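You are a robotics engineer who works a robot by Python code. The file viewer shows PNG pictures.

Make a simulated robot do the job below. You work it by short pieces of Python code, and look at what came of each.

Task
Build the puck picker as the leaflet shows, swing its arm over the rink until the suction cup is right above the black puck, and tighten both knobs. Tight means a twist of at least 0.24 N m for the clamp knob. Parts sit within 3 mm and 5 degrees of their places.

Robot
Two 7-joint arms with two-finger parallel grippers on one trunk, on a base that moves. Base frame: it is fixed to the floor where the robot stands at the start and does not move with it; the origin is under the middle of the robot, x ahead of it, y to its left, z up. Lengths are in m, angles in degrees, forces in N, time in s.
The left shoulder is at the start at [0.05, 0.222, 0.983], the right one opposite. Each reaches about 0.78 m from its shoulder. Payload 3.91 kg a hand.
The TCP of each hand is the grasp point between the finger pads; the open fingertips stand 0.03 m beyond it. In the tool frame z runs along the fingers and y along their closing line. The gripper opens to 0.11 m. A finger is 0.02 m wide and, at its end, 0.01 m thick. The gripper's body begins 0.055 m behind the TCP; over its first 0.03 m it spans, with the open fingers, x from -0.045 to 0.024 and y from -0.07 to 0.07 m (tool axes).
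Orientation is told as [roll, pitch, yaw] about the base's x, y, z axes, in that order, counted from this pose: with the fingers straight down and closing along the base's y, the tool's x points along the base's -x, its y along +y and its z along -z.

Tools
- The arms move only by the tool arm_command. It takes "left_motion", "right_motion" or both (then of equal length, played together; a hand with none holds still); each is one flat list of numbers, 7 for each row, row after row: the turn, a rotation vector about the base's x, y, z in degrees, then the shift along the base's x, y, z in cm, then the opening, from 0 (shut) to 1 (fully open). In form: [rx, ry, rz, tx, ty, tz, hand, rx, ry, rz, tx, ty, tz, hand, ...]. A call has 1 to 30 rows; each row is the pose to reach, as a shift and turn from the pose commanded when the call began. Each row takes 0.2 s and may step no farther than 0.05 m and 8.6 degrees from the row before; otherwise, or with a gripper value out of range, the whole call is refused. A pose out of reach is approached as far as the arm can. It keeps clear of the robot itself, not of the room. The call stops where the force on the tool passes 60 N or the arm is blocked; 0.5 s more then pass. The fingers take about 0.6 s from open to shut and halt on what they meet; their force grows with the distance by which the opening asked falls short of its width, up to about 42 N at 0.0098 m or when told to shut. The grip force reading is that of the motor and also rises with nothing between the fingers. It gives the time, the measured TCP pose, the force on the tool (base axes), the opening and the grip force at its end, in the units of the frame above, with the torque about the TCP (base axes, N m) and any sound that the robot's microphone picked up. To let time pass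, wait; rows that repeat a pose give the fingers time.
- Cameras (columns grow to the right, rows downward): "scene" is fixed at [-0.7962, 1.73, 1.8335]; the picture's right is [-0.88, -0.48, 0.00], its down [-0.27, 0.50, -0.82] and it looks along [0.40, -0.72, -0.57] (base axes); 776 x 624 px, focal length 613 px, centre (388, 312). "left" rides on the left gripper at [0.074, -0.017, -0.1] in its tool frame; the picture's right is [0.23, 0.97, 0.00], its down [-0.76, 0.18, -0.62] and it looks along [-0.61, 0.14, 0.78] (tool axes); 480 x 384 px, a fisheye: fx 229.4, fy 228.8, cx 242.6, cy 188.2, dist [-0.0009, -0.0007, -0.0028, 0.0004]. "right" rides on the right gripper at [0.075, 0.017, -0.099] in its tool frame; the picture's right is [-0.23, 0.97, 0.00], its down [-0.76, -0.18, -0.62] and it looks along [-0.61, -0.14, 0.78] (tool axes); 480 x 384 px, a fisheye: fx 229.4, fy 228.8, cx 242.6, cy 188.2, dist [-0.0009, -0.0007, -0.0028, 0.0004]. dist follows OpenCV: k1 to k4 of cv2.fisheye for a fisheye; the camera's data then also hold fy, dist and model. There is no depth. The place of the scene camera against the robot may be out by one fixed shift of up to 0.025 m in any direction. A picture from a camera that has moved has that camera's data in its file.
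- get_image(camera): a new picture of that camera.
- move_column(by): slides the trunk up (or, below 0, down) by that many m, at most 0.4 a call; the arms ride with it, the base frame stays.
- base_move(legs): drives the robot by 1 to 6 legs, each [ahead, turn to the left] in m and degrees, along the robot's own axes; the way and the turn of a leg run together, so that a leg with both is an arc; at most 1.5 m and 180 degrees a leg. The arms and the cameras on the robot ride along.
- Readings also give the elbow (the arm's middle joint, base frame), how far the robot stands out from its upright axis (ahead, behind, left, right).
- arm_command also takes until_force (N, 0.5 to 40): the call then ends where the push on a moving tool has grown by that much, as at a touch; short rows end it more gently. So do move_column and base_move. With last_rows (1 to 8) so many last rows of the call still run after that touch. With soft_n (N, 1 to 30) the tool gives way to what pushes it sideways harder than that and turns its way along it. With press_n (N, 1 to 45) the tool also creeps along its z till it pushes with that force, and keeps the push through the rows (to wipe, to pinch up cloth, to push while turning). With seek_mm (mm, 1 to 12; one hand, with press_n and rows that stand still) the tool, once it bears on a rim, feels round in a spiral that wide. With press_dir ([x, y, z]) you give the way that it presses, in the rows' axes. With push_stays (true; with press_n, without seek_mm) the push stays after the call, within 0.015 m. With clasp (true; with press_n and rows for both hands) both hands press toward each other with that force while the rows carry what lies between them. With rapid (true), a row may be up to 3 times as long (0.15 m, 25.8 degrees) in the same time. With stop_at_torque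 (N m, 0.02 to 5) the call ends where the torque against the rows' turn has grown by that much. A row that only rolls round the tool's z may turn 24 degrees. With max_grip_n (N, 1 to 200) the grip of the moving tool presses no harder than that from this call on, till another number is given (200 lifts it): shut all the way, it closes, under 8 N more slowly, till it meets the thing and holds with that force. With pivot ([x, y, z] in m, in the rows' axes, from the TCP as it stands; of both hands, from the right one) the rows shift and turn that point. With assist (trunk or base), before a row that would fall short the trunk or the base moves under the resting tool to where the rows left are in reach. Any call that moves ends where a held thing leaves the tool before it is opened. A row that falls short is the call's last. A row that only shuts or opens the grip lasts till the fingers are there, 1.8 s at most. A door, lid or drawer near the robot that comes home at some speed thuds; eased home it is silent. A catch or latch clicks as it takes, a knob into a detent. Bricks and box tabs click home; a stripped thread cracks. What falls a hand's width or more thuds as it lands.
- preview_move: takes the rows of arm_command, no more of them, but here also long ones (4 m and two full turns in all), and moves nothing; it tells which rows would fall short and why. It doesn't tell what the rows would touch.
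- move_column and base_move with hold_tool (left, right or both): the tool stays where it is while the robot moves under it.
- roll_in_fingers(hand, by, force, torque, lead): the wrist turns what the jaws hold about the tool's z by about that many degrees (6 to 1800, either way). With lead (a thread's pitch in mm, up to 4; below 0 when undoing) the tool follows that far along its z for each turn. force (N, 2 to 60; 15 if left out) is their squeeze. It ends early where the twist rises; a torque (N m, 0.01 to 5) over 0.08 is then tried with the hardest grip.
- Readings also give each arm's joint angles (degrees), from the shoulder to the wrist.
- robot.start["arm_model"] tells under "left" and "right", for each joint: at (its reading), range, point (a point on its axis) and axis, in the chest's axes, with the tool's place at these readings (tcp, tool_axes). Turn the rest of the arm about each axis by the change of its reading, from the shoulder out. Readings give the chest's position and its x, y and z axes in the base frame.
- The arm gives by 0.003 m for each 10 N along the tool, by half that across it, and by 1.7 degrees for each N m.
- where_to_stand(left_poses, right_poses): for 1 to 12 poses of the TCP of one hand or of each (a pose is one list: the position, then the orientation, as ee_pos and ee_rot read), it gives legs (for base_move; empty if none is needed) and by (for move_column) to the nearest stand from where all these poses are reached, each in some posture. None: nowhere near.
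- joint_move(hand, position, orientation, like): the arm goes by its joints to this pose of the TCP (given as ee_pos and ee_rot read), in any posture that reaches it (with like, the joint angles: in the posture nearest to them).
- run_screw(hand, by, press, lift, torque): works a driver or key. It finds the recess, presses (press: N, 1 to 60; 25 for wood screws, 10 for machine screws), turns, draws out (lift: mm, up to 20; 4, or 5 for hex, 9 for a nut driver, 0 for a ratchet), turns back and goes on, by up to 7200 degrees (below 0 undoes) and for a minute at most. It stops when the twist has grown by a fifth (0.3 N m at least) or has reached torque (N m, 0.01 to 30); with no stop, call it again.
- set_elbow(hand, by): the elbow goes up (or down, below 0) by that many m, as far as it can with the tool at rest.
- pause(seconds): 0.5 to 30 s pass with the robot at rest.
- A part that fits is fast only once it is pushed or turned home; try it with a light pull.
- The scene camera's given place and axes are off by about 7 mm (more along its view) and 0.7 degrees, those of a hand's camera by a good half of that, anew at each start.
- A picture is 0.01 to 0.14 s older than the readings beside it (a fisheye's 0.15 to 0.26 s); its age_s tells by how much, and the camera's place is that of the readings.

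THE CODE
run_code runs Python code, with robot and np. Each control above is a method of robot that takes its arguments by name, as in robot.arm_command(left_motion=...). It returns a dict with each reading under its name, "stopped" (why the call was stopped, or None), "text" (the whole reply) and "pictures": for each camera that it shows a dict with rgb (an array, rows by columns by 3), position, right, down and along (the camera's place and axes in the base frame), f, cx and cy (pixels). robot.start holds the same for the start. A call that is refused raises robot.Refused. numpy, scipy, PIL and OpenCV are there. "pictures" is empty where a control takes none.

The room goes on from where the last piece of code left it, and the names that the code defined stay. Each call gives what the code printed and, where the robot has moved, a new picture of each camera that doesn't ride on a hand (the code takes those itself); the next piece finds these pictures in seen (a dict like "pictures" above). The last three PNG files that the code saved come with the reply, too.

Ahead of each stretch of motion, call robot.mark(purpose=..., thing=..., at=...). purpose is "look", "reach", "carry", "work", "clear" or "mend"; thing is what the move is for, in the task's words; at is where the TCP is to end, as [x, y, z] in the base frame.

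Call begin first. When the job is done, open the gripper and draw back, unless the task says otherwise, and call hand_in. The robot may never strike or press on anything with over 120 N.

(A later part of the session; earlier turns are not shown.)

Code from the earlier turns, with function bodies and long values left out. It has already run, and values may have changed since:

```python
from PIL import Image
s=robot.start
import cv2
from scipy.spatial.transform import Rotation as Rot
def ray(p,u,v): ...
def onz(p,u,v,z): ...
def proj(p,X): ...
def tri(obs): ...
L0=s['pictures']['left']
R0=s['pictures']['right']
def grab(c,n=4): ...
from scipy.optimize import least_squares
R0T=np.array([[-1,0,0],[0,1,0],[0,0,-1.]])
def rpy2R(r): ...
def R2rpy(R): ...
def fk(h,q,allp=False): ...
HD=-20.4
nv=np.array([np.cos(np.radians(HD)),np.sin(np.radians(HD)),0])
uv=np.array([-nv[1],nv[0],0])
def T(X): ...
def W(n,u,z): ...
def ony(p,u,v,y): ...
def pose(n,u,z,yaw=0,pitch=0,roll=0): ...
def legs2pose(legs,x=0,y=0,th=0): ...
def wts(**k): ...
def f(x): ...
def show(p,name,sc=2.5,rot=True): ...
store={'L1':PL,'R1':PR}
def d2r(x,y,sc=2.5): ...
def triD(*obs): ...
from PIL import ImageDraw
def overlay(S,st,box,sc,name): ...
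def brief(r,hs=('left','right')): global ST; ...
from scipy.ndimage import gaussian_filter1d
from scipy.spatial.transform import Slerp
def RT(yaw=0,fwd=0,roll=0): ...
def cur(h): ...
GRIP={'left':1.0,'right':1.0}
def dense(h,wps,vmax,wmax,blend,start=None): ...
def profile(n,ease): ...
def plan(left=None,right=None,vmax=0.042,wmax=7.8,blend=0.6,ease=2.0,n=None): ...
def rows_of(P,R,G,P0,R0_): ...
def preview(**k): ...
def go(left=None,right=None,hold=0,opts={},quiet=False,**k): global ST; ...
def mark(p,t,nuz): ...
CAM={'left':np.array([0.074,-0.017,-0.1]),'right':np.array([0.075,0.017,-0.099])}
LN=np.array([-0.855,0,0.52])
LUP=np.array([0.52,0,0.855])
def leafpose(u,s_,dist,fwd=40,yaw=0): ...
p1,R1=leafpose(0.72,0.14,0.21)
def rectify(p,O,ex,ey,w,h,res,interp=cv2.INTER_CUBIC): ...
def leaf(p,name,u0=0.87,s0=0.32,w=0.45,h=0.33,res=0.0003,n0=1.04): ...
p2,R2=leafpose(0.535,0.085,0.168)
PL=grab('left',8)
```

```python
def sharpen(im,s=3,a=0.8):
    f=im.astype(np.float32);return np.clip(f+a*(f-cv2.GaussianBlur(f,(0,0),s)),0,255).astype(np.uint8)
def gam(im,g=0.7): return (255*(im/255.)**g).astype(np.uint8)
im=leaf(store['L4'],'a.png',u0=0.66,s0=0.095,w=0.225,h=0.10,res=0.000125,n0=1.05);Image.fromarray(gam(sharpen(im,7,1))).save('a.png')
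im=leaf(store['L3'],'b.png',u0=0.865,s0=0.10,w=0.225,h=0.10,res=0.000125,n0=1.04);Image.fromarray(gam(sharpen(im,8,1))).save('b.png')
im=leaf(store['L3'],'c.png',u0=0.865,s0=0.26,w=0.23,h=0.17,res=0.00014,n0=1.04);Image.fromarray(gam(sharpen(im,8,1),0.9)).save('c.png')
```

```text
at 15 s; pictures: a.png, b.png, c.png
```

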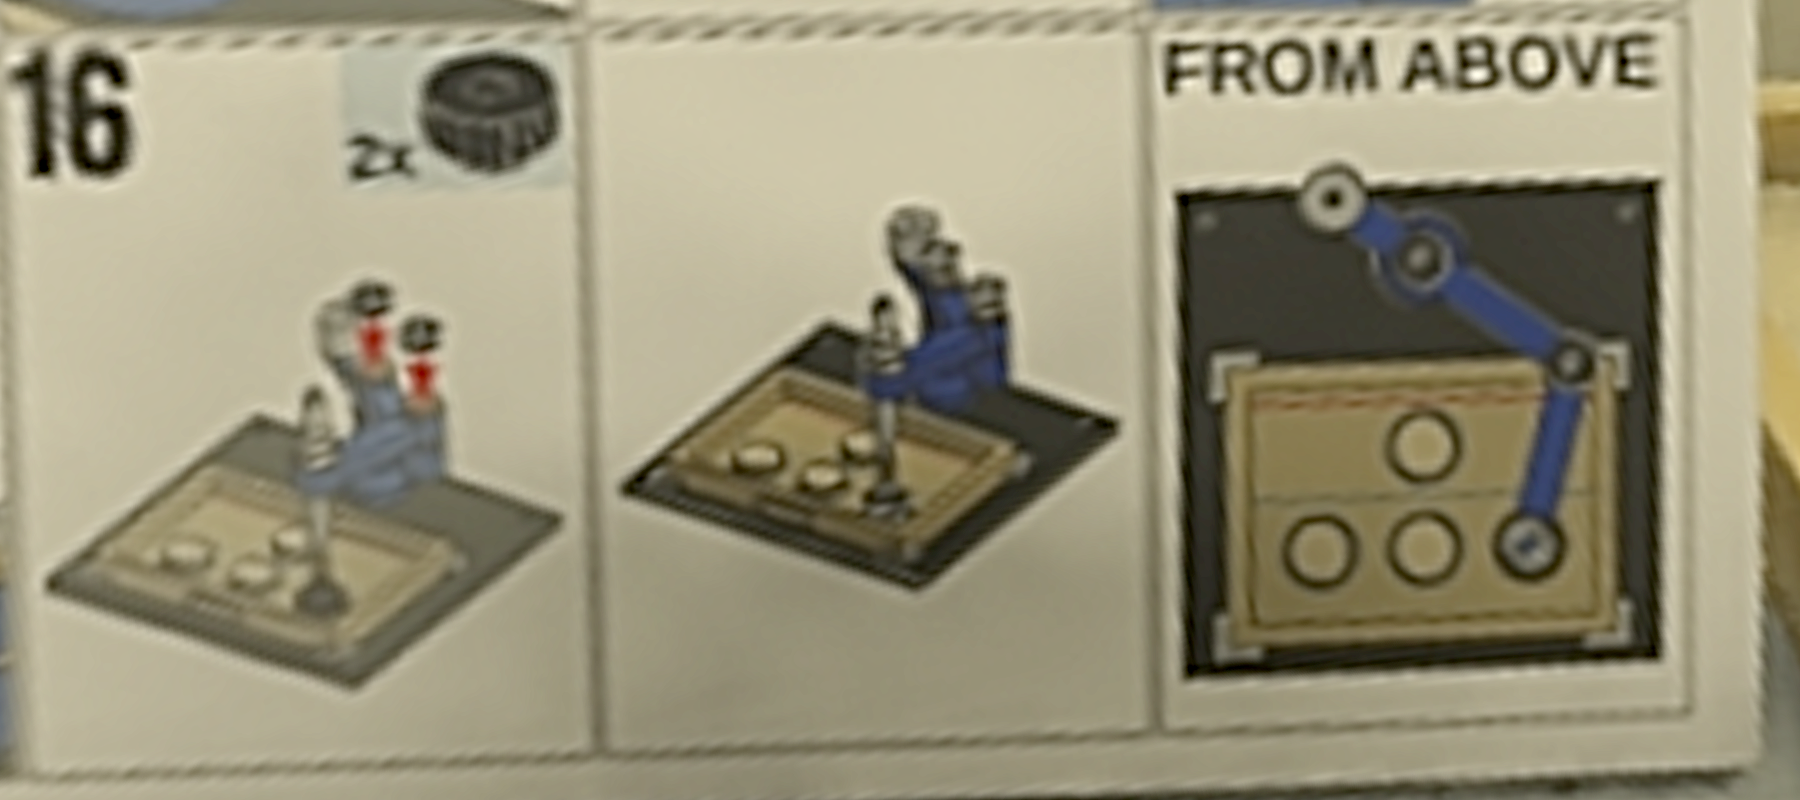

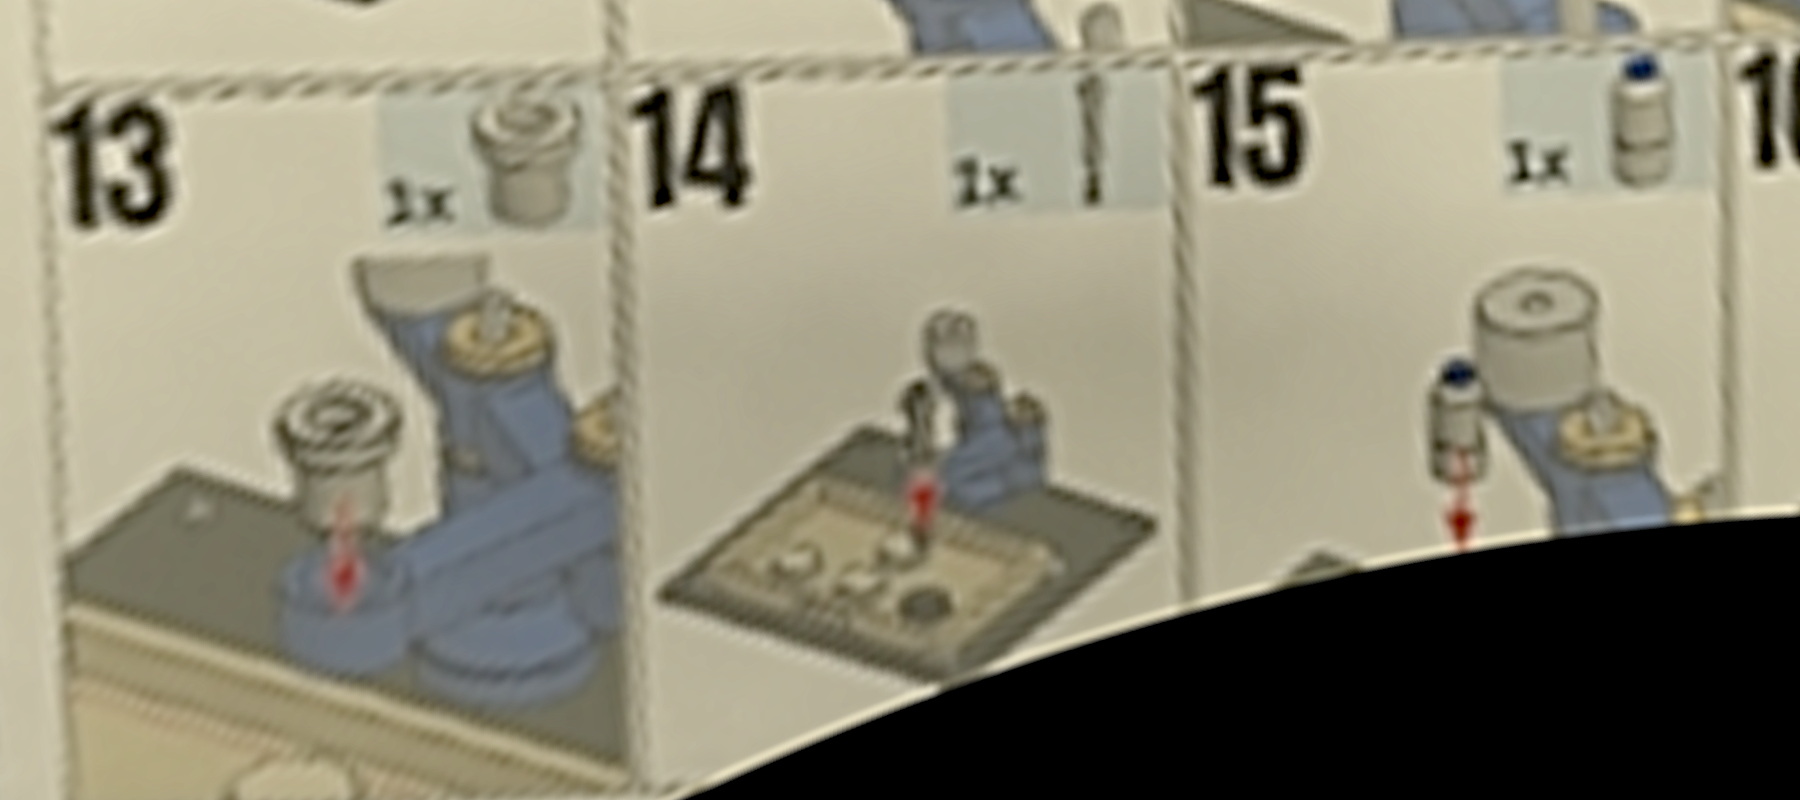

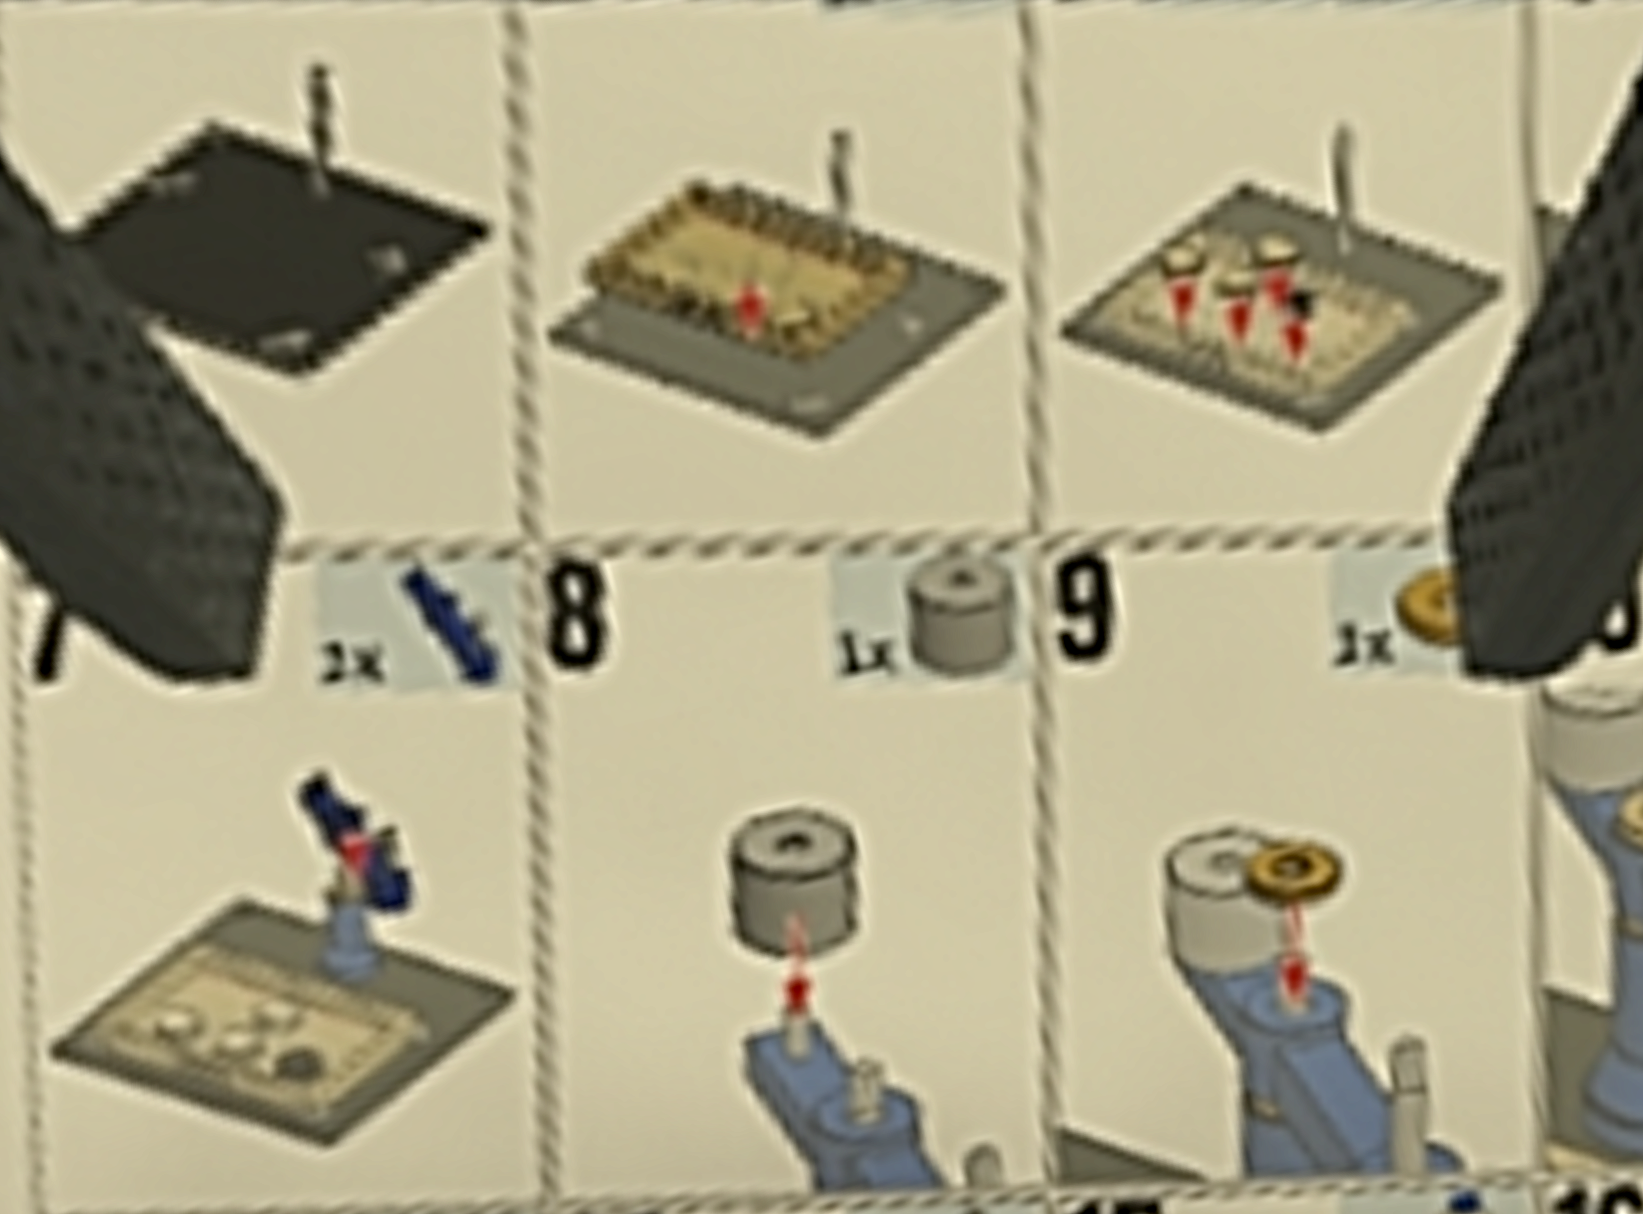

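```python
def toolframe(p,h):
    pass
def camtool(h,p=None):
    # camera in tool frame from current state
    P,R=cur(h);p=p or robot.get_image(camera=h)['pictures'][h]
    q=dict(p);q['position']=R.T@(p['position']-P)
    for k in('right','down','along'):q[k]=R.T@p[k]
    return q
CL=camtool('left',store['L4']);print({k:CL[k] for k in('position','right','down','along')})
def onplane(p,u,v,ax,val):
    d=ray(p,u,v);o=np.array(p['position']);return o+d*(val-o[ax])/d[ax]
for n,(x,y) in dict(railL0=(278,412),railL1=(222,285),railR0=(1195,548),railR1=(1272,395),hL=(163,90),hR=(1370,200)).items():
    print(n,onplane(CL,*d2r(x,y,3),0,0.024))
for n,(x,y,yy) in dict(tipL1=(470,667,0.055),tipL2=(497,608,0.055),tipR1=(972,772,-0.055),tipR2=(970,700,-0.055),baseL=(435,422,0.055),baseR=(1070,522,-0.055)).items():
    print(n,onplane(CL,*d2r(x,y,3),1,yy))
im=rectify(store['R2'],W(1.22,0.46,0.822),-uv,-nv,0.24,0.38,0.0004);im2=rectify(store['L2'],W(1.22,0.46,0.822),-uv,-nv,0.24,0.38,0.0004);im3=rectify(store['L4'],W(1.22,0.46,0.822),-uv,-nv,0.24,0.38,0.0004)
Image.fromarray(np.hstack([im,im2,im3])).save('a.png')
preview(right=[((1.07,0.263,0.88),RT(0)),((1.07,0.263,0.84),RT(0)),((1.07,0.263,0.99),RT(0)),((0.76,0.33,0.99),RT(-60)),((0.66,0.385,0.90),RT(-90)),((0.645,0.385,0.85),RT(-90))],blend=0)
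```

```text
{'position': array([ 0.0748, -0.0195, -0.0996]), 'right': array([ 0.2279,  0.9736, -0.0008]), 'down': array([-0.7611,  0.1777, -0.6238]), 'along': array([-0.6073,  0.1427,  0.7815])}
railL0 [ 0.024   0.0512 -0.0546]
railL1 [ 0.024   0.0515 -0.0743]
railR0 [ 0.024  -0.0594 -0.0555]
railR1 [ 0.024  -0.0577 -0.0754]
hL [ 0.024   0.0506 -0.1001]
hR [ 0.024  -0.0587 -0.0958]
tipL1 [0.0081 0.055  0.0333]
tipL2 [-0.0092  0.055   0.0324]
tipR1 [ 0.0191 -0.055   0.0124]
tipR2 [ 0.0018 -0.055   0.0155]
baseL [-0.011   0.055  -0.0244]
baseR [ 0.0018 -0.055  -0.0357]
preview 28 rows: every row is in reach
at 15 s; pictures: scene, a.png
```

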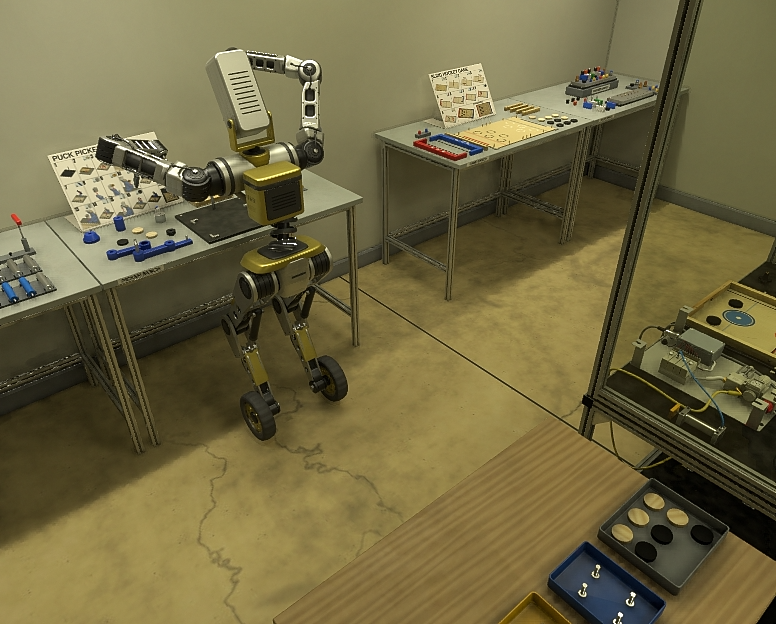

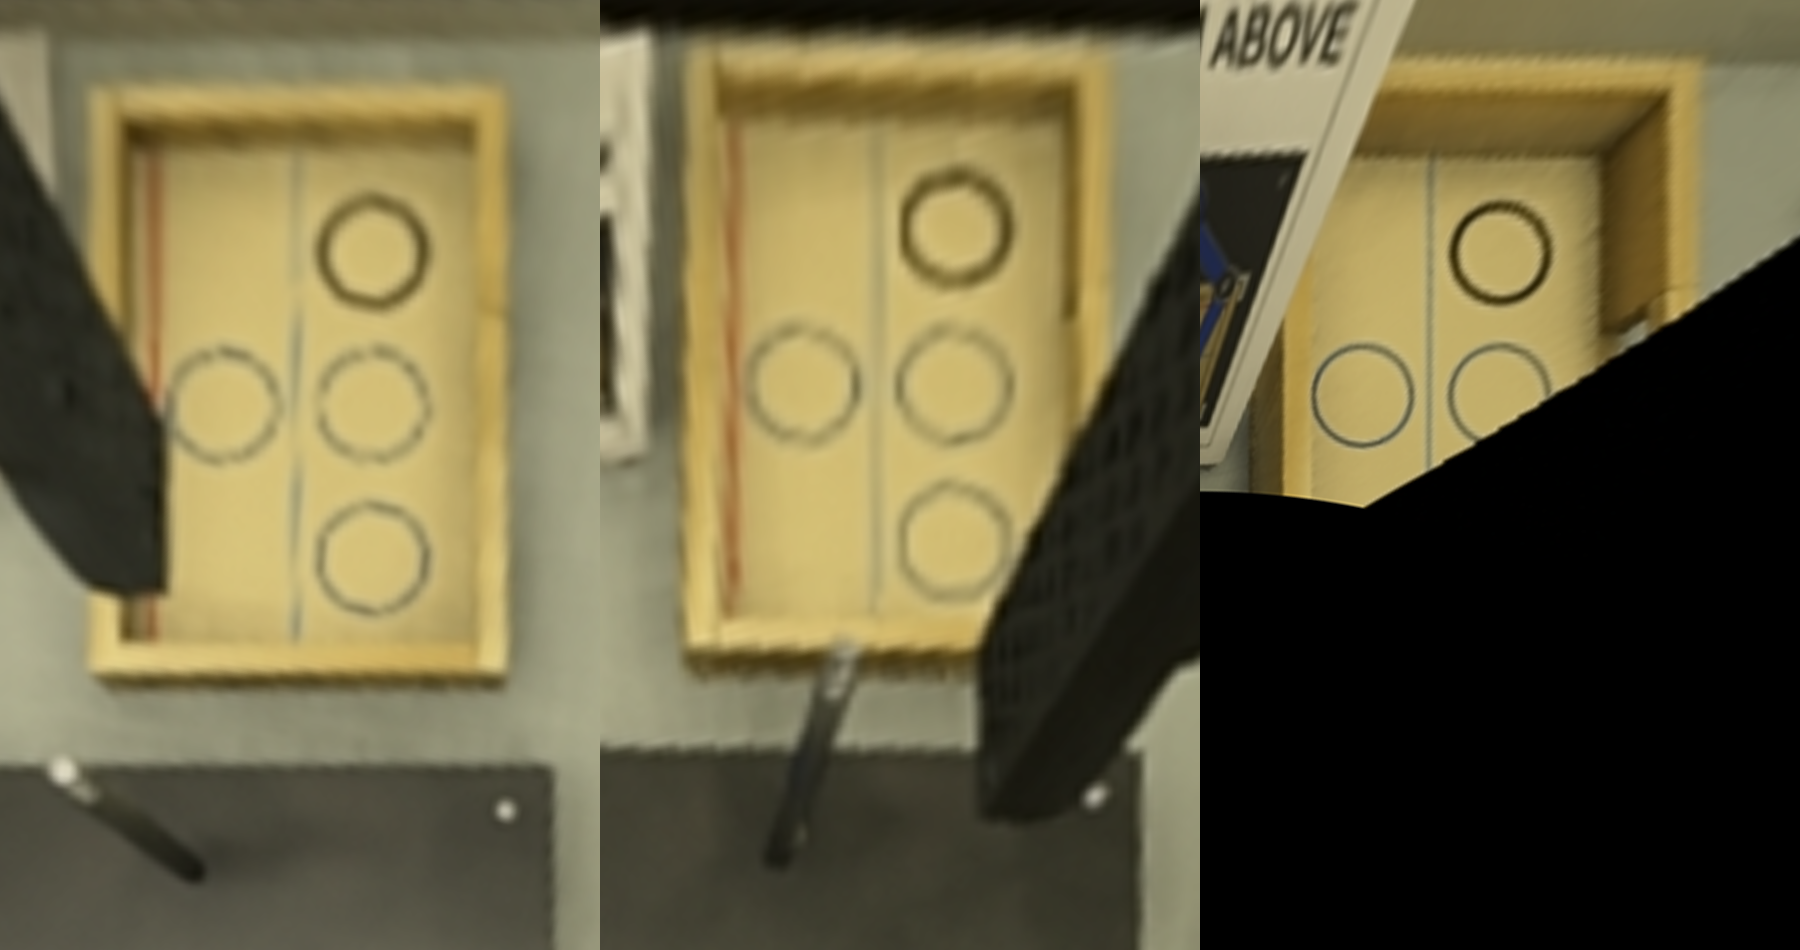

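```python
hist=[('left',L0,s['left_ee_pos'],s['left_ee_rot']),('left',store['L1'],[0.7879,0.2025,1.2083],[-0.3,0,-23.4]),('left',store['L2'],W(0.7262,0.4752,1.2076),[0,0,HD-0.1]),('left',store['L3'],W(1.0469,0.7393,1.0026),[-0.4,-39.8,HD-0.1]),('left',store['L4'],ST['left_ee_pos'],ST['left_ee_rot']),
('right',R0,s['right_ee_pos'],s['right_ee_rot']),('right',store['R1'],[0.8012,-0.0678,1.1875],[-0.1,0,-23.5]),('right',store['R2'],W(0.8458,0.2336,1.186),[0,0.1,HD-0.1])]
for h,p,P,rp in hist:
    R=rpy2R(rp);C=R.T@np.stack([p['right'],p['down'],p['along']],1)
    print(h,R.T@(p['position']-np.array(P))*1000,Rot.from_matrix(C).as_euler('ZXZ',degrees=True))
pr=grab('right',6);print(pr['position'],store['R2']['position'],ST['right_ee_pos'],ST['right_ee_rot'])
def crop(p,u0,v0,u1,v1,sc,g=0.7,grid=10):
    im=Image.fromarray(gam(p['rgb'],g)).crop((u0,v0,u1,v1)).resize(((u1-u0)*sc,(v1-v0)*sc),Image.BICUBIC);d=ImageDraw.Draw(im)
    if grid:
        for u in range((u0//grid+1)*grid,u1,grid): d.line(((u-u0)*sc,0,(u-u0)*sc,6),fill='red');d.text(((u-u0)*sc-8,8),str(u),fill='red')
        for v in range((v0//grid+1)*grid,v1,grid): d.line((0,(v-v0)*sc,6,(v-v0)*sc),fill='red');d.text((8,(v-v0)*sc-5),str(v),fill='red')
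    return im
crop(store['L3'],40,110,420,300,4,0.5,20).save('a.png');crop(pr,80,100,440,290,4,0.5,20).save('b.png')
```

```text
left [ 73.4593 -18.9181 -99.2629] [-103.2063   38.5729 -179.9057]
left [ 73.9301 -18.0197 -99.107 ] [-103.3412   38.6251 -179.8534]
left [ 73.3857 -15.8685 -99.4   ] [-103.0091   38.5209  179.8258]
left [  73.6765  -18.5405 -100.5664] [-103.3828   38.5333 -179.7621]
left [ 74.8419 -19.4945 -99.5555] [-103.2263   38.5982 -179.9321]
right [ 74.6271  16.1    -99.1304] [-76.7629  38.5126 179.8968]
right [ 75.7225  16.7372 -97.9294] [ -76.9957   38.5703 -179.8267]
right [ 75.7847  16.9685 -99.8679] [ -77.1027   38.6054 -179.7708]
[ 0.8095 -0.0334  1.2862] [ 0.8093 -0.0335  1.286 ] [0.8744, -0.0758, 1.1862] [0.0, 0.1, -20.5]
at 15 s; pictures: a.png, b.png
```

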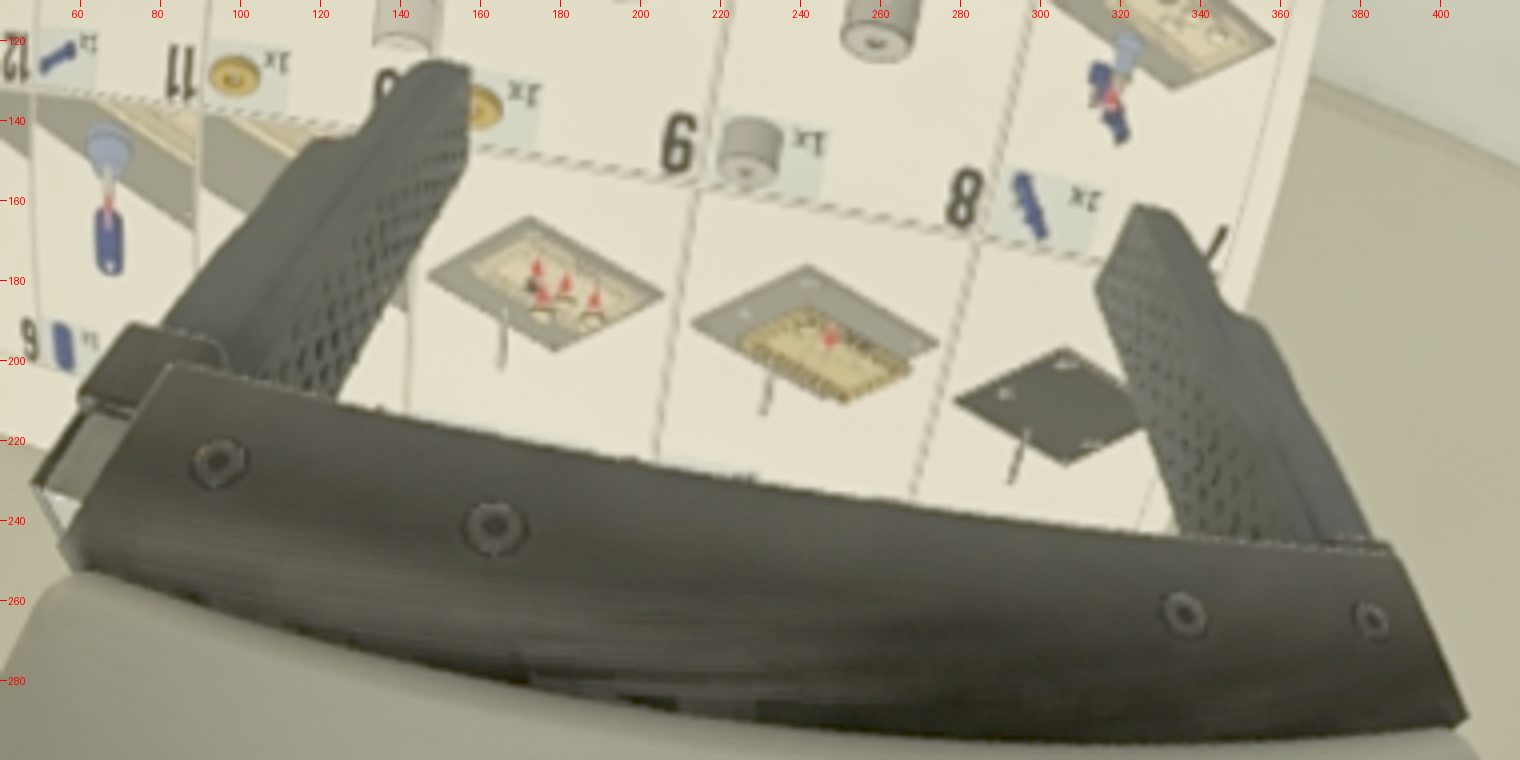

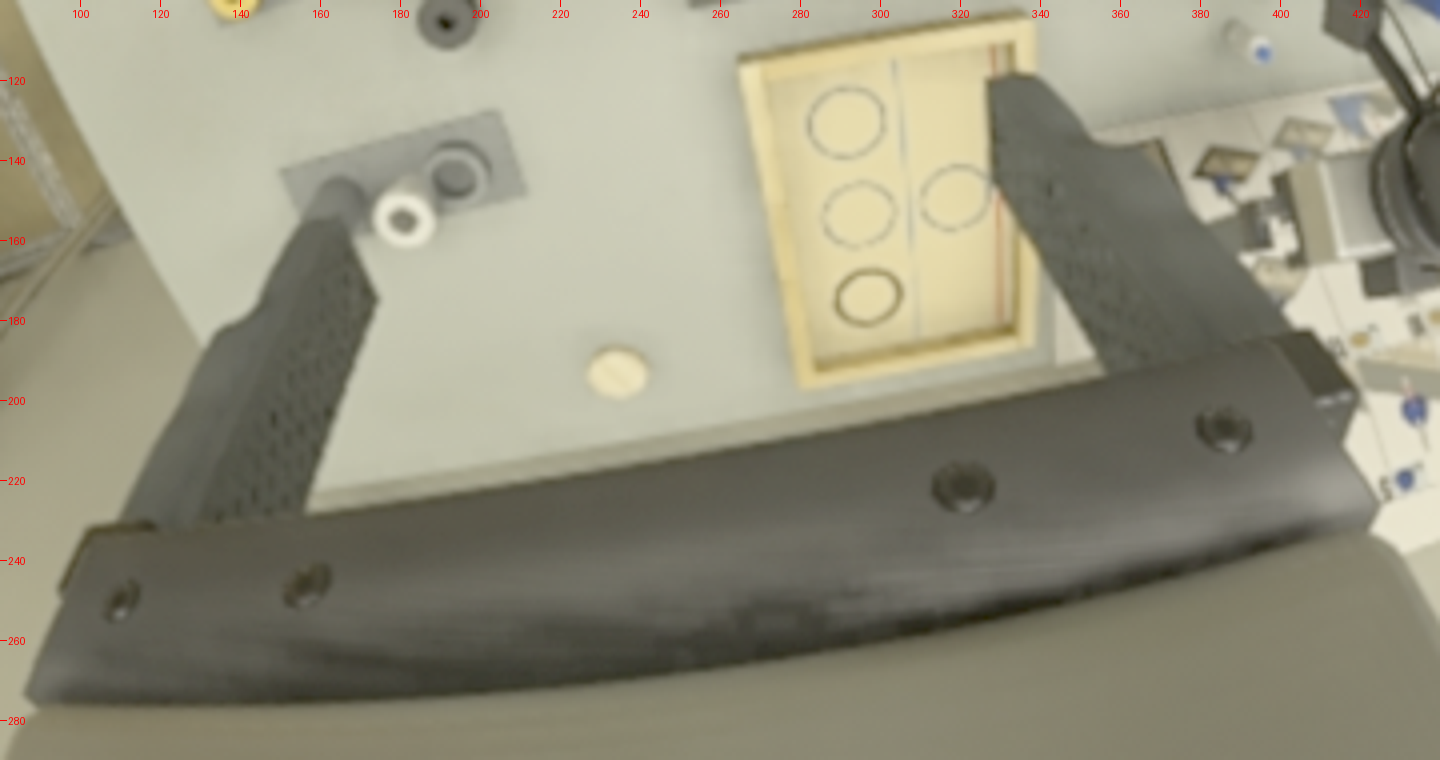

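```python
MOUNT={'left':(np.array([73.9,-18.2,-99.6])/1000,Rot.from_euler('ZXZ',[-103.2,38.57,-179.93],degrees=True).as_matrix()),
       'right':(np.array([75.4,16.6,-99.0])/1000,Rot.from_euler('ZXZ',[-76.95,38.56,-179.9],degrees=True).as_matrix())}
DEL={'left':np.zeros(6),'right':np.zeros(6)}  # mm, deg in tool frame
def mount(h,dl=None):
    dl=DEL[h] if dl is None else dl
    t,C=MOUNT[h];return t+dl[:3]/1000,Rot.from_rotvec(np.radians(dl[3:])).as_matrix()@C
NUZ=np.stack([nv,uv,[0,0,1.]])  # base->table
def setcam(p,dl=None,frame='table',e=None):
    t,C=mount(p['h'],dl);q=dict(p)
    if frame=='tool': P,R=np.zeros(3),np.eye(3)
    else:
        P,R=NUZ@p['P'],NUZ@p['R']
        e=p.get('e') if e is None else e
        if e is not None: P=P+e[:3]/1000;R=Rot.from_rotvec(np.radians(e[3:])).as_matrix()@R
    q['position']=P+R@t;A=R@C;q['right'],q['down'],q['along']=A[:,0],A[:,1],A[:,2];return q
store['L0']=L0;store['R0']=R0
for (h,p,P,rp) in hist: p['h']=h;p['P']=np.array(P,float);p['R']=rpy2R(rp)
pr['h']='right';pr['P'],pr['R']=cur('right');store['R3']=pr
def snap(h,name,n=5):
    p=grab(h,n);p['h']=h;p['P'],p['R']=cur(h);p['gap']=ST[h+'_finger_gap'];p['q']=ST[h+'_joint angles'];store[name]=p;return p
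def view(name,fn,sc=2.5,g=0.8):
    Image.fromarray(gam(store[name]['rgb'],g)).resize((int(480*sc),int(384*sc)),Image.BICUBIC).rotate(180).save(fn)
lw=[((0.985,0.52,1.02),RT(15,22),0.8),((0.96,0.37,1.02),RT(80),0.5),((0.96,0.345,0.93),RT(90),0.42)]
rw=[((0.80,0.10,1.10),RT(0))]
preview(left=lw,right=rw)
```

```text
preview 16 rows: every row is in reach
at 15 s; pictures: scene
```

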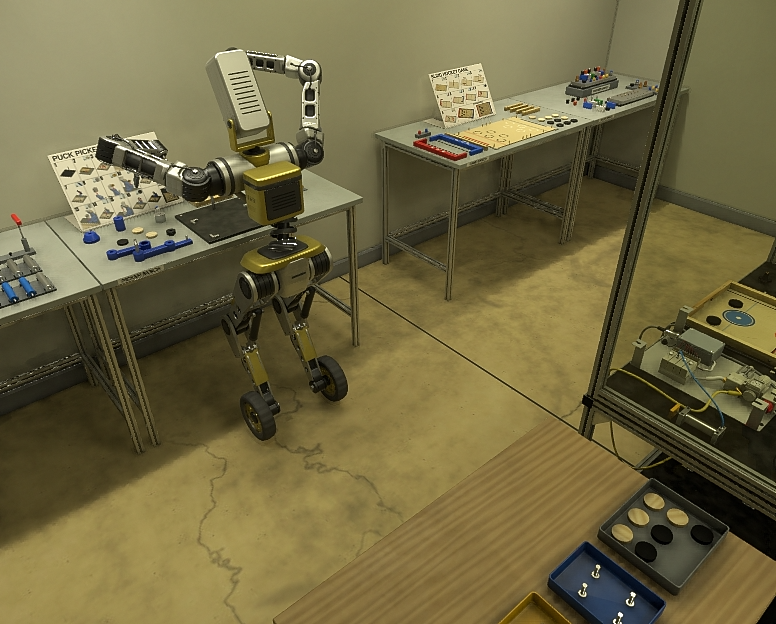

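```python
mark('reach','the rink',(0.96,0.345,0.93))
r=go(left=lw,right=rw)
snap('left','L5');snap('right','R5');view('L5','left.png');view('R5','right.png')
```

```text
t 19.0 stopped: None
left nuz [0.9583 0.3429 0.9302] rot [-0.1 -0.2 90.5] F [ 0.6  0.3 -0.4] M [-0.01  0.01  0.01] gap 0.0469 0.0 q [110.3, 0.4, -114.8, 67.9, -61.5, 76.8, -29.9]
right nuz [0.7986 0.1001 1.1004] rot [ 0.   0.1 -0.1] F [ 0.7 -0.2 -0.6] M [-0.01  0.04  0.01] gap 0.1102 0.1 q [151.5, 60.3, -120.6, 113.7, -54.7, 101.7, -130.9]
 > left joints allow a turn about the tool's z of [140.0, -220.0]
 > right joints allow a turn about the tool's z of [150.0, -40.0]
chest [0.4673 0.3721 1.0821] -20.6
at 19 s; pictures: scene, left.png, right.png
```

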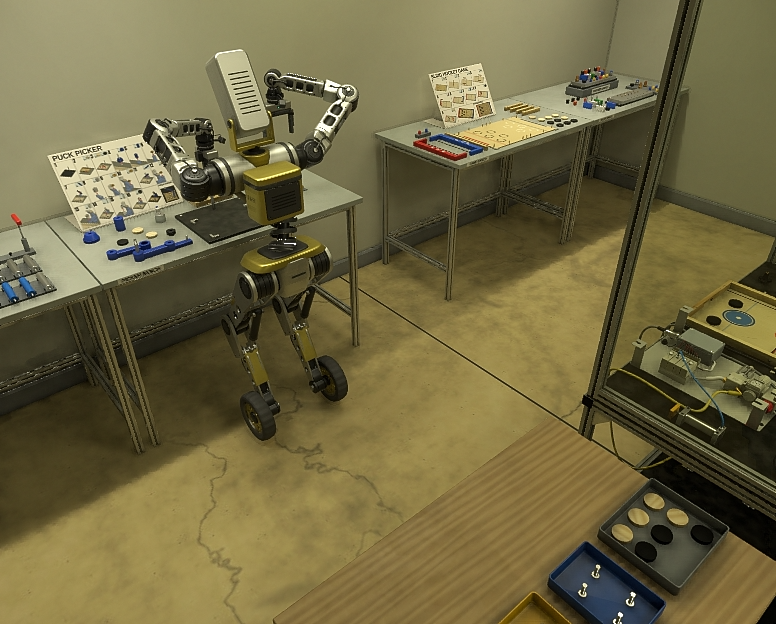

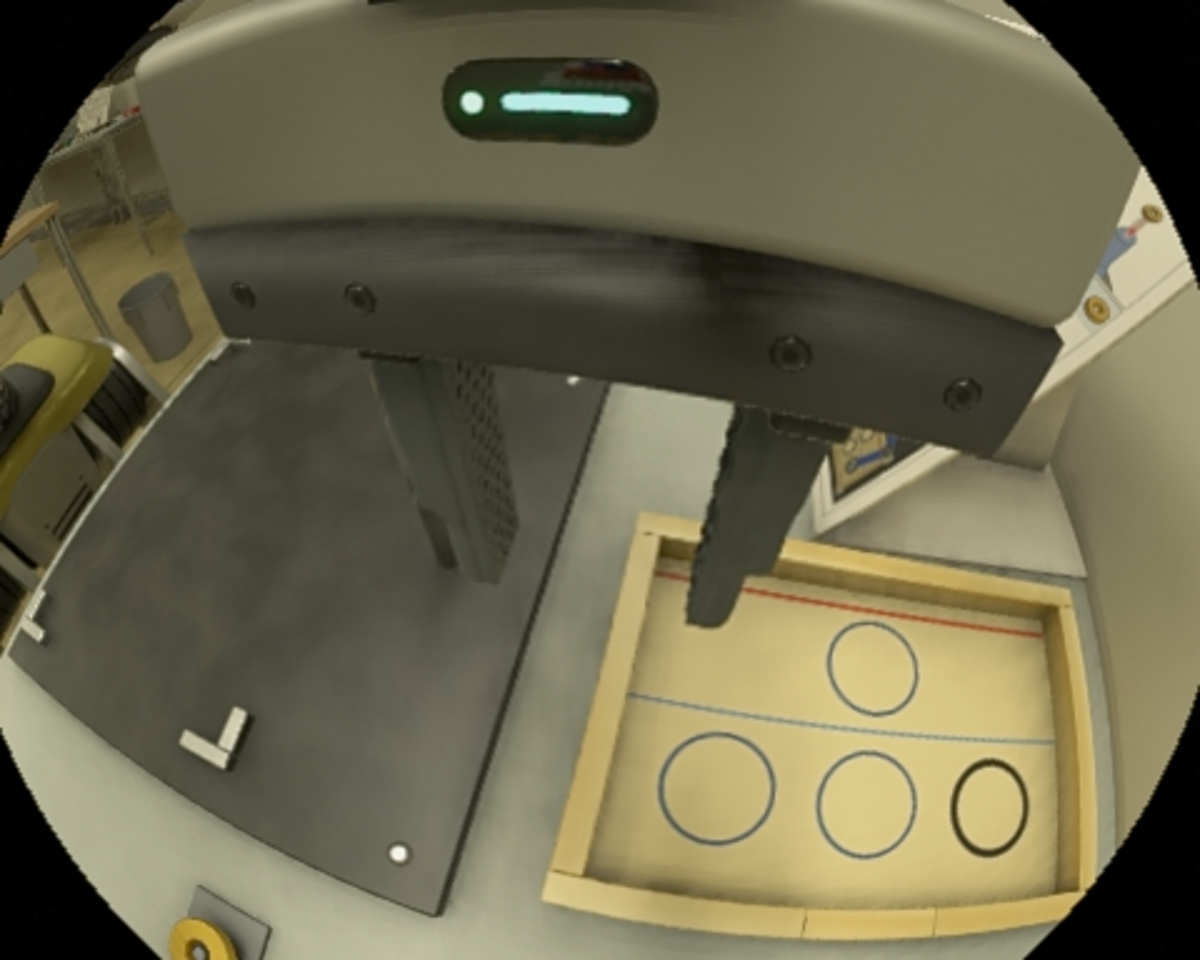

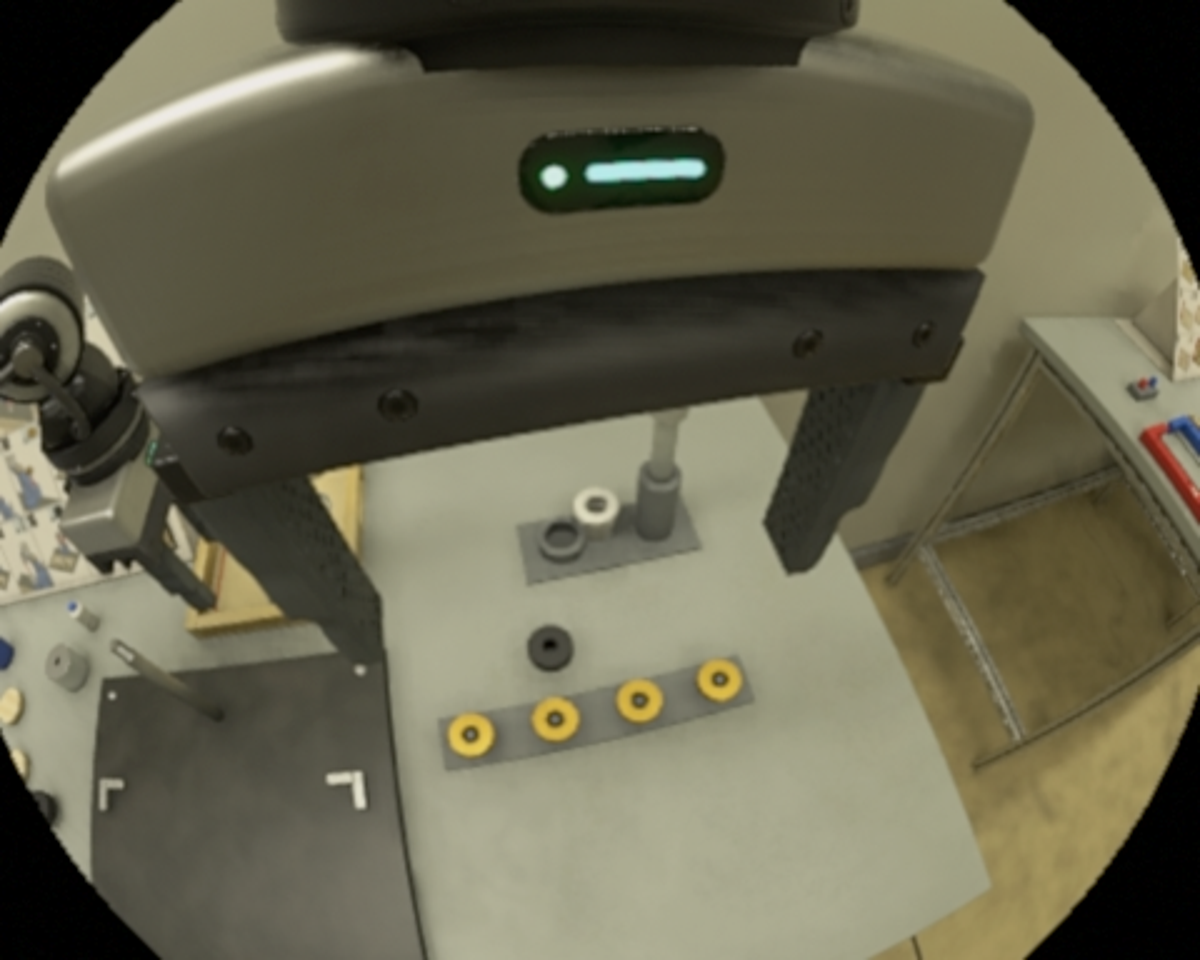

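```python
from scipy.ndimage import map_coordinates
EX=np.array([0,-1.,0]);EY=np.array([-1.,0,0])
def C_(name): return setcam(store[name])
def top(name,c,z,half=0.03,res=0.0002):
    hw,hh=(half,half) if np.isscalar(half) else half
    return rectify(C_(name),np.array([c[0]+hh,c[1]+hw,z]),EX,EY,2*hw,2*hh,res)
def chan(rgb,ch):
    f=(rgb.astype(np.float32)/255)
    if ch=='gray': return f.mean(2)
    if ch=='r': return f[...,0]
    if ch=='b': return f[...,2]
    if ch=='yel': return (f[...,0]+f[...,1])/2-f[...,2]
    if ch=='blue': return f[...,2]-(f[...,0]+f[...,1])/2
def circ_pts(c,r,z,ang): return np.stack([c[0]+r*np.cos(ang),c[1]+r*np.sin(ang),np.full(len(ang),z)],1)
def backz(p,UV,z): return np.array([onz(p,u,v,z) for u,v in UV])
def edgepts(p,img,X,Xo,kind,w):
    # X model points, Xo points shifted outward; kind: +1 brighter outside, -1 darker outside, 0 either, 'dark' line
    U=proj(p,X);D=proj(p,Xo)-U;D/=np.linalg.norm(D,axis=1,keepdims=True)
    t=np.arange(-w-1,w+1.01,0.1)
    S=U[:,None]+t[None,:,None]*D[:,None]
    pr=map_coordinates(img,[S[...,1]-0.5,S[...,0]-0.5],order=3,mode='nearest')
    if kind=='dark': g=gaussian_filter1d(pr,6,axis=1,order=2,mode='nearest')*100
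    else:
        g=gaussian_filter1d(pr,5,axis=1,order=1,mode='nearest')*10;g=np.abs(g) if kind==0 else g*kind
    g=g[:,10:-10];i=g.argmax(1);ok=(i>0)&(i<g.shape[1]-1)&(U[:,0]>3)&(U[:,0]<477)&(U[:,1]>2)&(U[:,1]<381)
    return U+t[10:-10][i][:,None]*D,g.max(1),ok
def fitcirc(name,c,r,z,kind=-1,ch='gray',arc=None,w=(3,2,1.5),fixr=False,frame='table',ret=False):
    p=setcam(store[name],frame=frame);img=chan(p['rgb'],ch);c=np.array(c[:2],float)
    for ww in w:
        a0=np.arctan2(*(c-p['position'][:2])[::-1]) # direction away from camera
        if arc is None: ang=np.linspace(0,2*np.pi,72,endpoint=False)
        else: ang=np.concatenate([a0+np.radians(np.arange(a,b+1,4)) for a,b in arc])
        U,g,ok=edgepts(p,img,circ_pts(c,r,z,ang),circ_pts(c,r*1.02,z,ang),kind,ww)
        ok&=g>0.3*np.percentile(g,75)
        if ok.sum()<8: return None
        B=backz(p,U[ok],z)[:,:2]
        px=np.linalg.norm(np.r_[c,z]-p['position'])/229
        f=lambda x:(np.linalg.norm(B-x[:2],axis=1)-(r if fixr else x[2]))/px
        x=least_squares(f,[c[0],c[1],r],loss='cauchy',f_scale=0.25,x_scale=1e-3).x;c=x[:2];r=r if fixr else x[2]
    res=f(x);out=dict(c=c,r=r,z=z,uv=proj(p,[c[0],c[1],z])[0],n=int((np.abs(res)<0.5).sum()),N=len(ang),sd=float(np.median(np.abs(res))*1.48),U=U[ok])
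    return out
def coarse(name,c,r,z,kind,ch='gray',rng=0.015):
    res=max(r/20,0.0002);half=r*1.5+rng
    im=chan(top(name,c,z,half,res),ch);m=int(r*1.4/res)
    yy,xx=np.mgrid[-m:m+1,-m:m+1];d=np.hypot(xx,yy)*res
    tp=(-np.exp(-((d-r)/0.002)**2) if kind=='dark' else kind*np.tanh((d-r)/0.001)).astype(np.float32)
    sc=cv2.matchTemplate(im,tp,cv2.TM_CCOEFF_NORMED);_,mx,_,(x,y)=cv2.minMaxLoc(sc)
    return np.array([c[0]+half-(y+m+0.5)*res,c[1]+half-(x+m+0.5)*res]),mx
FEAT={'ringF':([1.005,0.314,0.808],0.0235,'dark','r',['L1','L2','L5','R1','R2']),
'ringM':([1.069,0.314,0.808],0.0235,'dark','r',['L1','L2','L5','R1','R2']),
'ringK':([1.133,0.314,0.808],0.0235,'dark','r',['L2','L4','L5','R1','R2']),
'ringL':([1.069,0.377,0.808],0.0235,'dark','r',['L1','L2','L4','L5','R2']),
'screwL':([0.90,0.514,0.815],0.0035,-1,'gray',['L1','L2','R1','R2','R5']),
'screwR':([0.90,0.259,0.815],0.0035,-1,'gray',['L5','R1','R2']),
'w1':([0.835,0.18,0.822],0.016,-1,'yel',['L1','L2','R1','R2','R5']),
'w2':([0.835,0.122,0.822],0.016,-1,'yel',['L1','L2','R1','R2','R5']),
'w3':([0.835,0.064,0.822],0.016,-1,'yel',['L1','L2','R1','R2','R5']),
'w4':([0.835,0.006,0.822],0.016,-1,'yel',['L1','L2','R1','R2','R5']),
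'p2':([0.829,0.667,0.808],0.02,-1,'yel',['L1','L2','R1','R2']),
'p1':([0.90,0.69,0.808],0.02,-1,'yel',['L2','R1','R2']),
'p3':([1.152,0.14,0.808],0.02,-1,'yel',['R2']),
}
OBS={};PT={k:np.array(v[0]) for k,v in FEAT.items()}
def observe(k,vn,rng=0.018,verbose=True):
    X=PT[k];_,r,kind,ch,_=FEAT[k]
    c,mx=coarse(vn,X,r,X[2],kind,ch,rng if r>0.005 else min(rng,0.012))
    o=fitcirc(vn,c,r,X[2],kind,ch)
    if o is None: print(k,vn,'fail');return
    OBS[(k,vn)]=o['uv']
    if verbose: print(k,vn,(o['c']*1000).round(1),'r',round(o['r']*1000,2),'n',o['n'],'sd',round(o['sd'],2),'m',round(mx,2))
for k,v in FEAT.items():
    for vn in v[4]: observe(k,vn)
```

```text
ringF L1 [1013.3  312.3] r 22.25 n 72 sd 0.17 m 0.66
ringF L2 [1012.8  313.7] r 21.97 n 69 sd 0.18 m 0.11
ringF L5 [1015.5  311.7] r 21.94 n 72 sd 0.02 m 0.45
ringF R1 [1002.   311.1] r 21.81 n 72 sd 0.16 m 0.61
ringF R2 [1002.6  311.4] r 21.79 n 72 sd 0.15 m 0.59
ringM L1 [1078.8  312. ] r 22.23 n 68 sd 0.17 m 0.67
ringM L2 [1076.8  313.2] r 22.3 n 71 sd 0.16 m 0.72
ringM L5 [1078.5  312.2] r 21.87 n 72 sd 0.01 m 0.46
ringM R1 [1065.2  311.3] r 21.77 n 69 sd 0.14 m 0.64
ringM R2 [1065.6  311.3] r 21.74 n 72 sd 0.16 m 0.6
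ringK L2 [1141.5  312.7] r 21.16 n 72 sd 0.13 m 0.56
ringK L4 [1138.9  321.1] r 20.72 n 72 sd 0.16 m 0.39
ringK L5 [1141.1  312.7] r 20.76 n 70 sd 0.13 m 0.37
ringK R1 [1128.1  311.1] r 20.79 n 72 sd 0.02 m 0.51
ringK R2 [1128.3  311.2] r 20.63 n 72 sd 0.02 m 0.48
ringL L1 [1078.9  374.8] r 22.2 n 69 sd 0.19 m 0.59
ringL L2 [1077.9  375.3] r 22.04 n 72 sd 0.16 m 0.58
ringL L4 [1076.1  381.9] r 21.69 n 72 sd 0.13 m 0.45
ringL L5 [1078.2  373.6] r 21.9 n 72 sd 0.03 m 0.38
ringL R2 [1065.5  372.8] r 21.81 n 68 sd 0.16 m 0.15
screwL L1 [905.7 514.3] r 3.81 n 72 sd 0.04 m 0.97
screwL L2 [906.1 515.6] r 3.74 n 72 sd 0.14 m 0.96
screwL R1 [895.8 510.7] r 3.53 n 72 sd 0.14 m 0.96
screwL R2 [897.1 510.6] r 3.25 n 72 sd 0.12 m 0.97
screwL R5 [893.5 506.1] r 3.45 n 72 sd 0.28 m 0.92
screwR L5 [908.2 255.5] r 2.92 n 72 sd 0.14 m 0.92
screwR R1 [896.2 256.4] r 3.45 n 72 sd 0.01 m 0.97
screwR R2 [897.2 256.8] r 3.21 n 72 sd 0.01 m 0.98
w1 L1 [838.7 178.9] r 15.56 n 72 sd 0.19 m 0.92
w1 L2 [838.5 181.4] r 15.48 n 72 sd 0.17 m 0.92
w1 R1 [832.4 178.2] r 15.12 n 72 sd 0.14 m 0.92
w1 R2 [833.6 179. ] r 15.33 n 72 sd 0.11 m 0.92
w1 R5 [830.4 175.8] r 15.08 n 72 sd 0.13 m 0.91
w2 L1 [838.8 119.8] r 15.89 n 72 sd 0.29 m 0.92
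w2 L2 [838.2 122.8] r 15.59 n 72 sd 0.16 m 0.93
w2 R1 [832.4 119.6] r 15.08 n 72 sd 0.14 m 0.93
w2 R2 [833.6 120.5] r 15.45 n 72 sd 0.14 m 0.93
w2 R5 [830.4 117.8] r 15.04 n 72 sd 0.01 m 0.91
w3 L1 [838.5  60.8] r 16.06 n 72 sd 0.31 m 0.92
w3 L2 [837.7  64.6] r 15.84 n 72 sd 0.29 m 0.92
w3 R1 [832.5  61. ] r 15.17 n 72 sd 0.14 m 0.93
w3 R2 [833.7  62. ] r 15.42 n 72 sd 0.14 m 0.93
w3 R5 [830.5  59.9] r 15.01 n 72 sd 0.14 m 0.91
w4 L1 [838.2   2.5] r 16.07 n 65 sd 0.43 m 0.91
w4 L2 [837.3   7. ] r 15.93 n 72 sd 0.32 m 0.91
w4 R1 [832.8   2.4] r 15.3 n 72 sd 0.15 m 0.92
w4 R2 [833.9   3.7] r 15.26 n 72 sd 0.14 m 0.93
w4 R5 [830.5   1.9] r 15.03 n 72 sd 0.14 m 0.91
p2 L1 [833.9 669.4] r 21.29 n 65 sd 0.16 m 0.94
p2 L2 [834.6 670.6] r 20.71 n 68 sd 0.16 m 0.95
p2 R1 [824.1 663. ] r 20.36 n 71 sd 0.19 m 0.95
p2 R2 [824.7 662.9] r 20.69 n 66 sd 0.28 m 0.95
p1 L2 [903.1 696. ] r 20.55 n 66 sd 0.18 m 0.95
p1 R1 [890.9 688.1] r 20.04 n 61 sd 0.3 m 0.94
p1 R2 [892.1 688. ] r 19.93 n 61 sd 0.3 m 0.95
p3 R2 [1152.7  138. ] r 20.32 n 70 sd 0.17 m 0.95
at 19 s; pictures: none, as the robot has not moved
```

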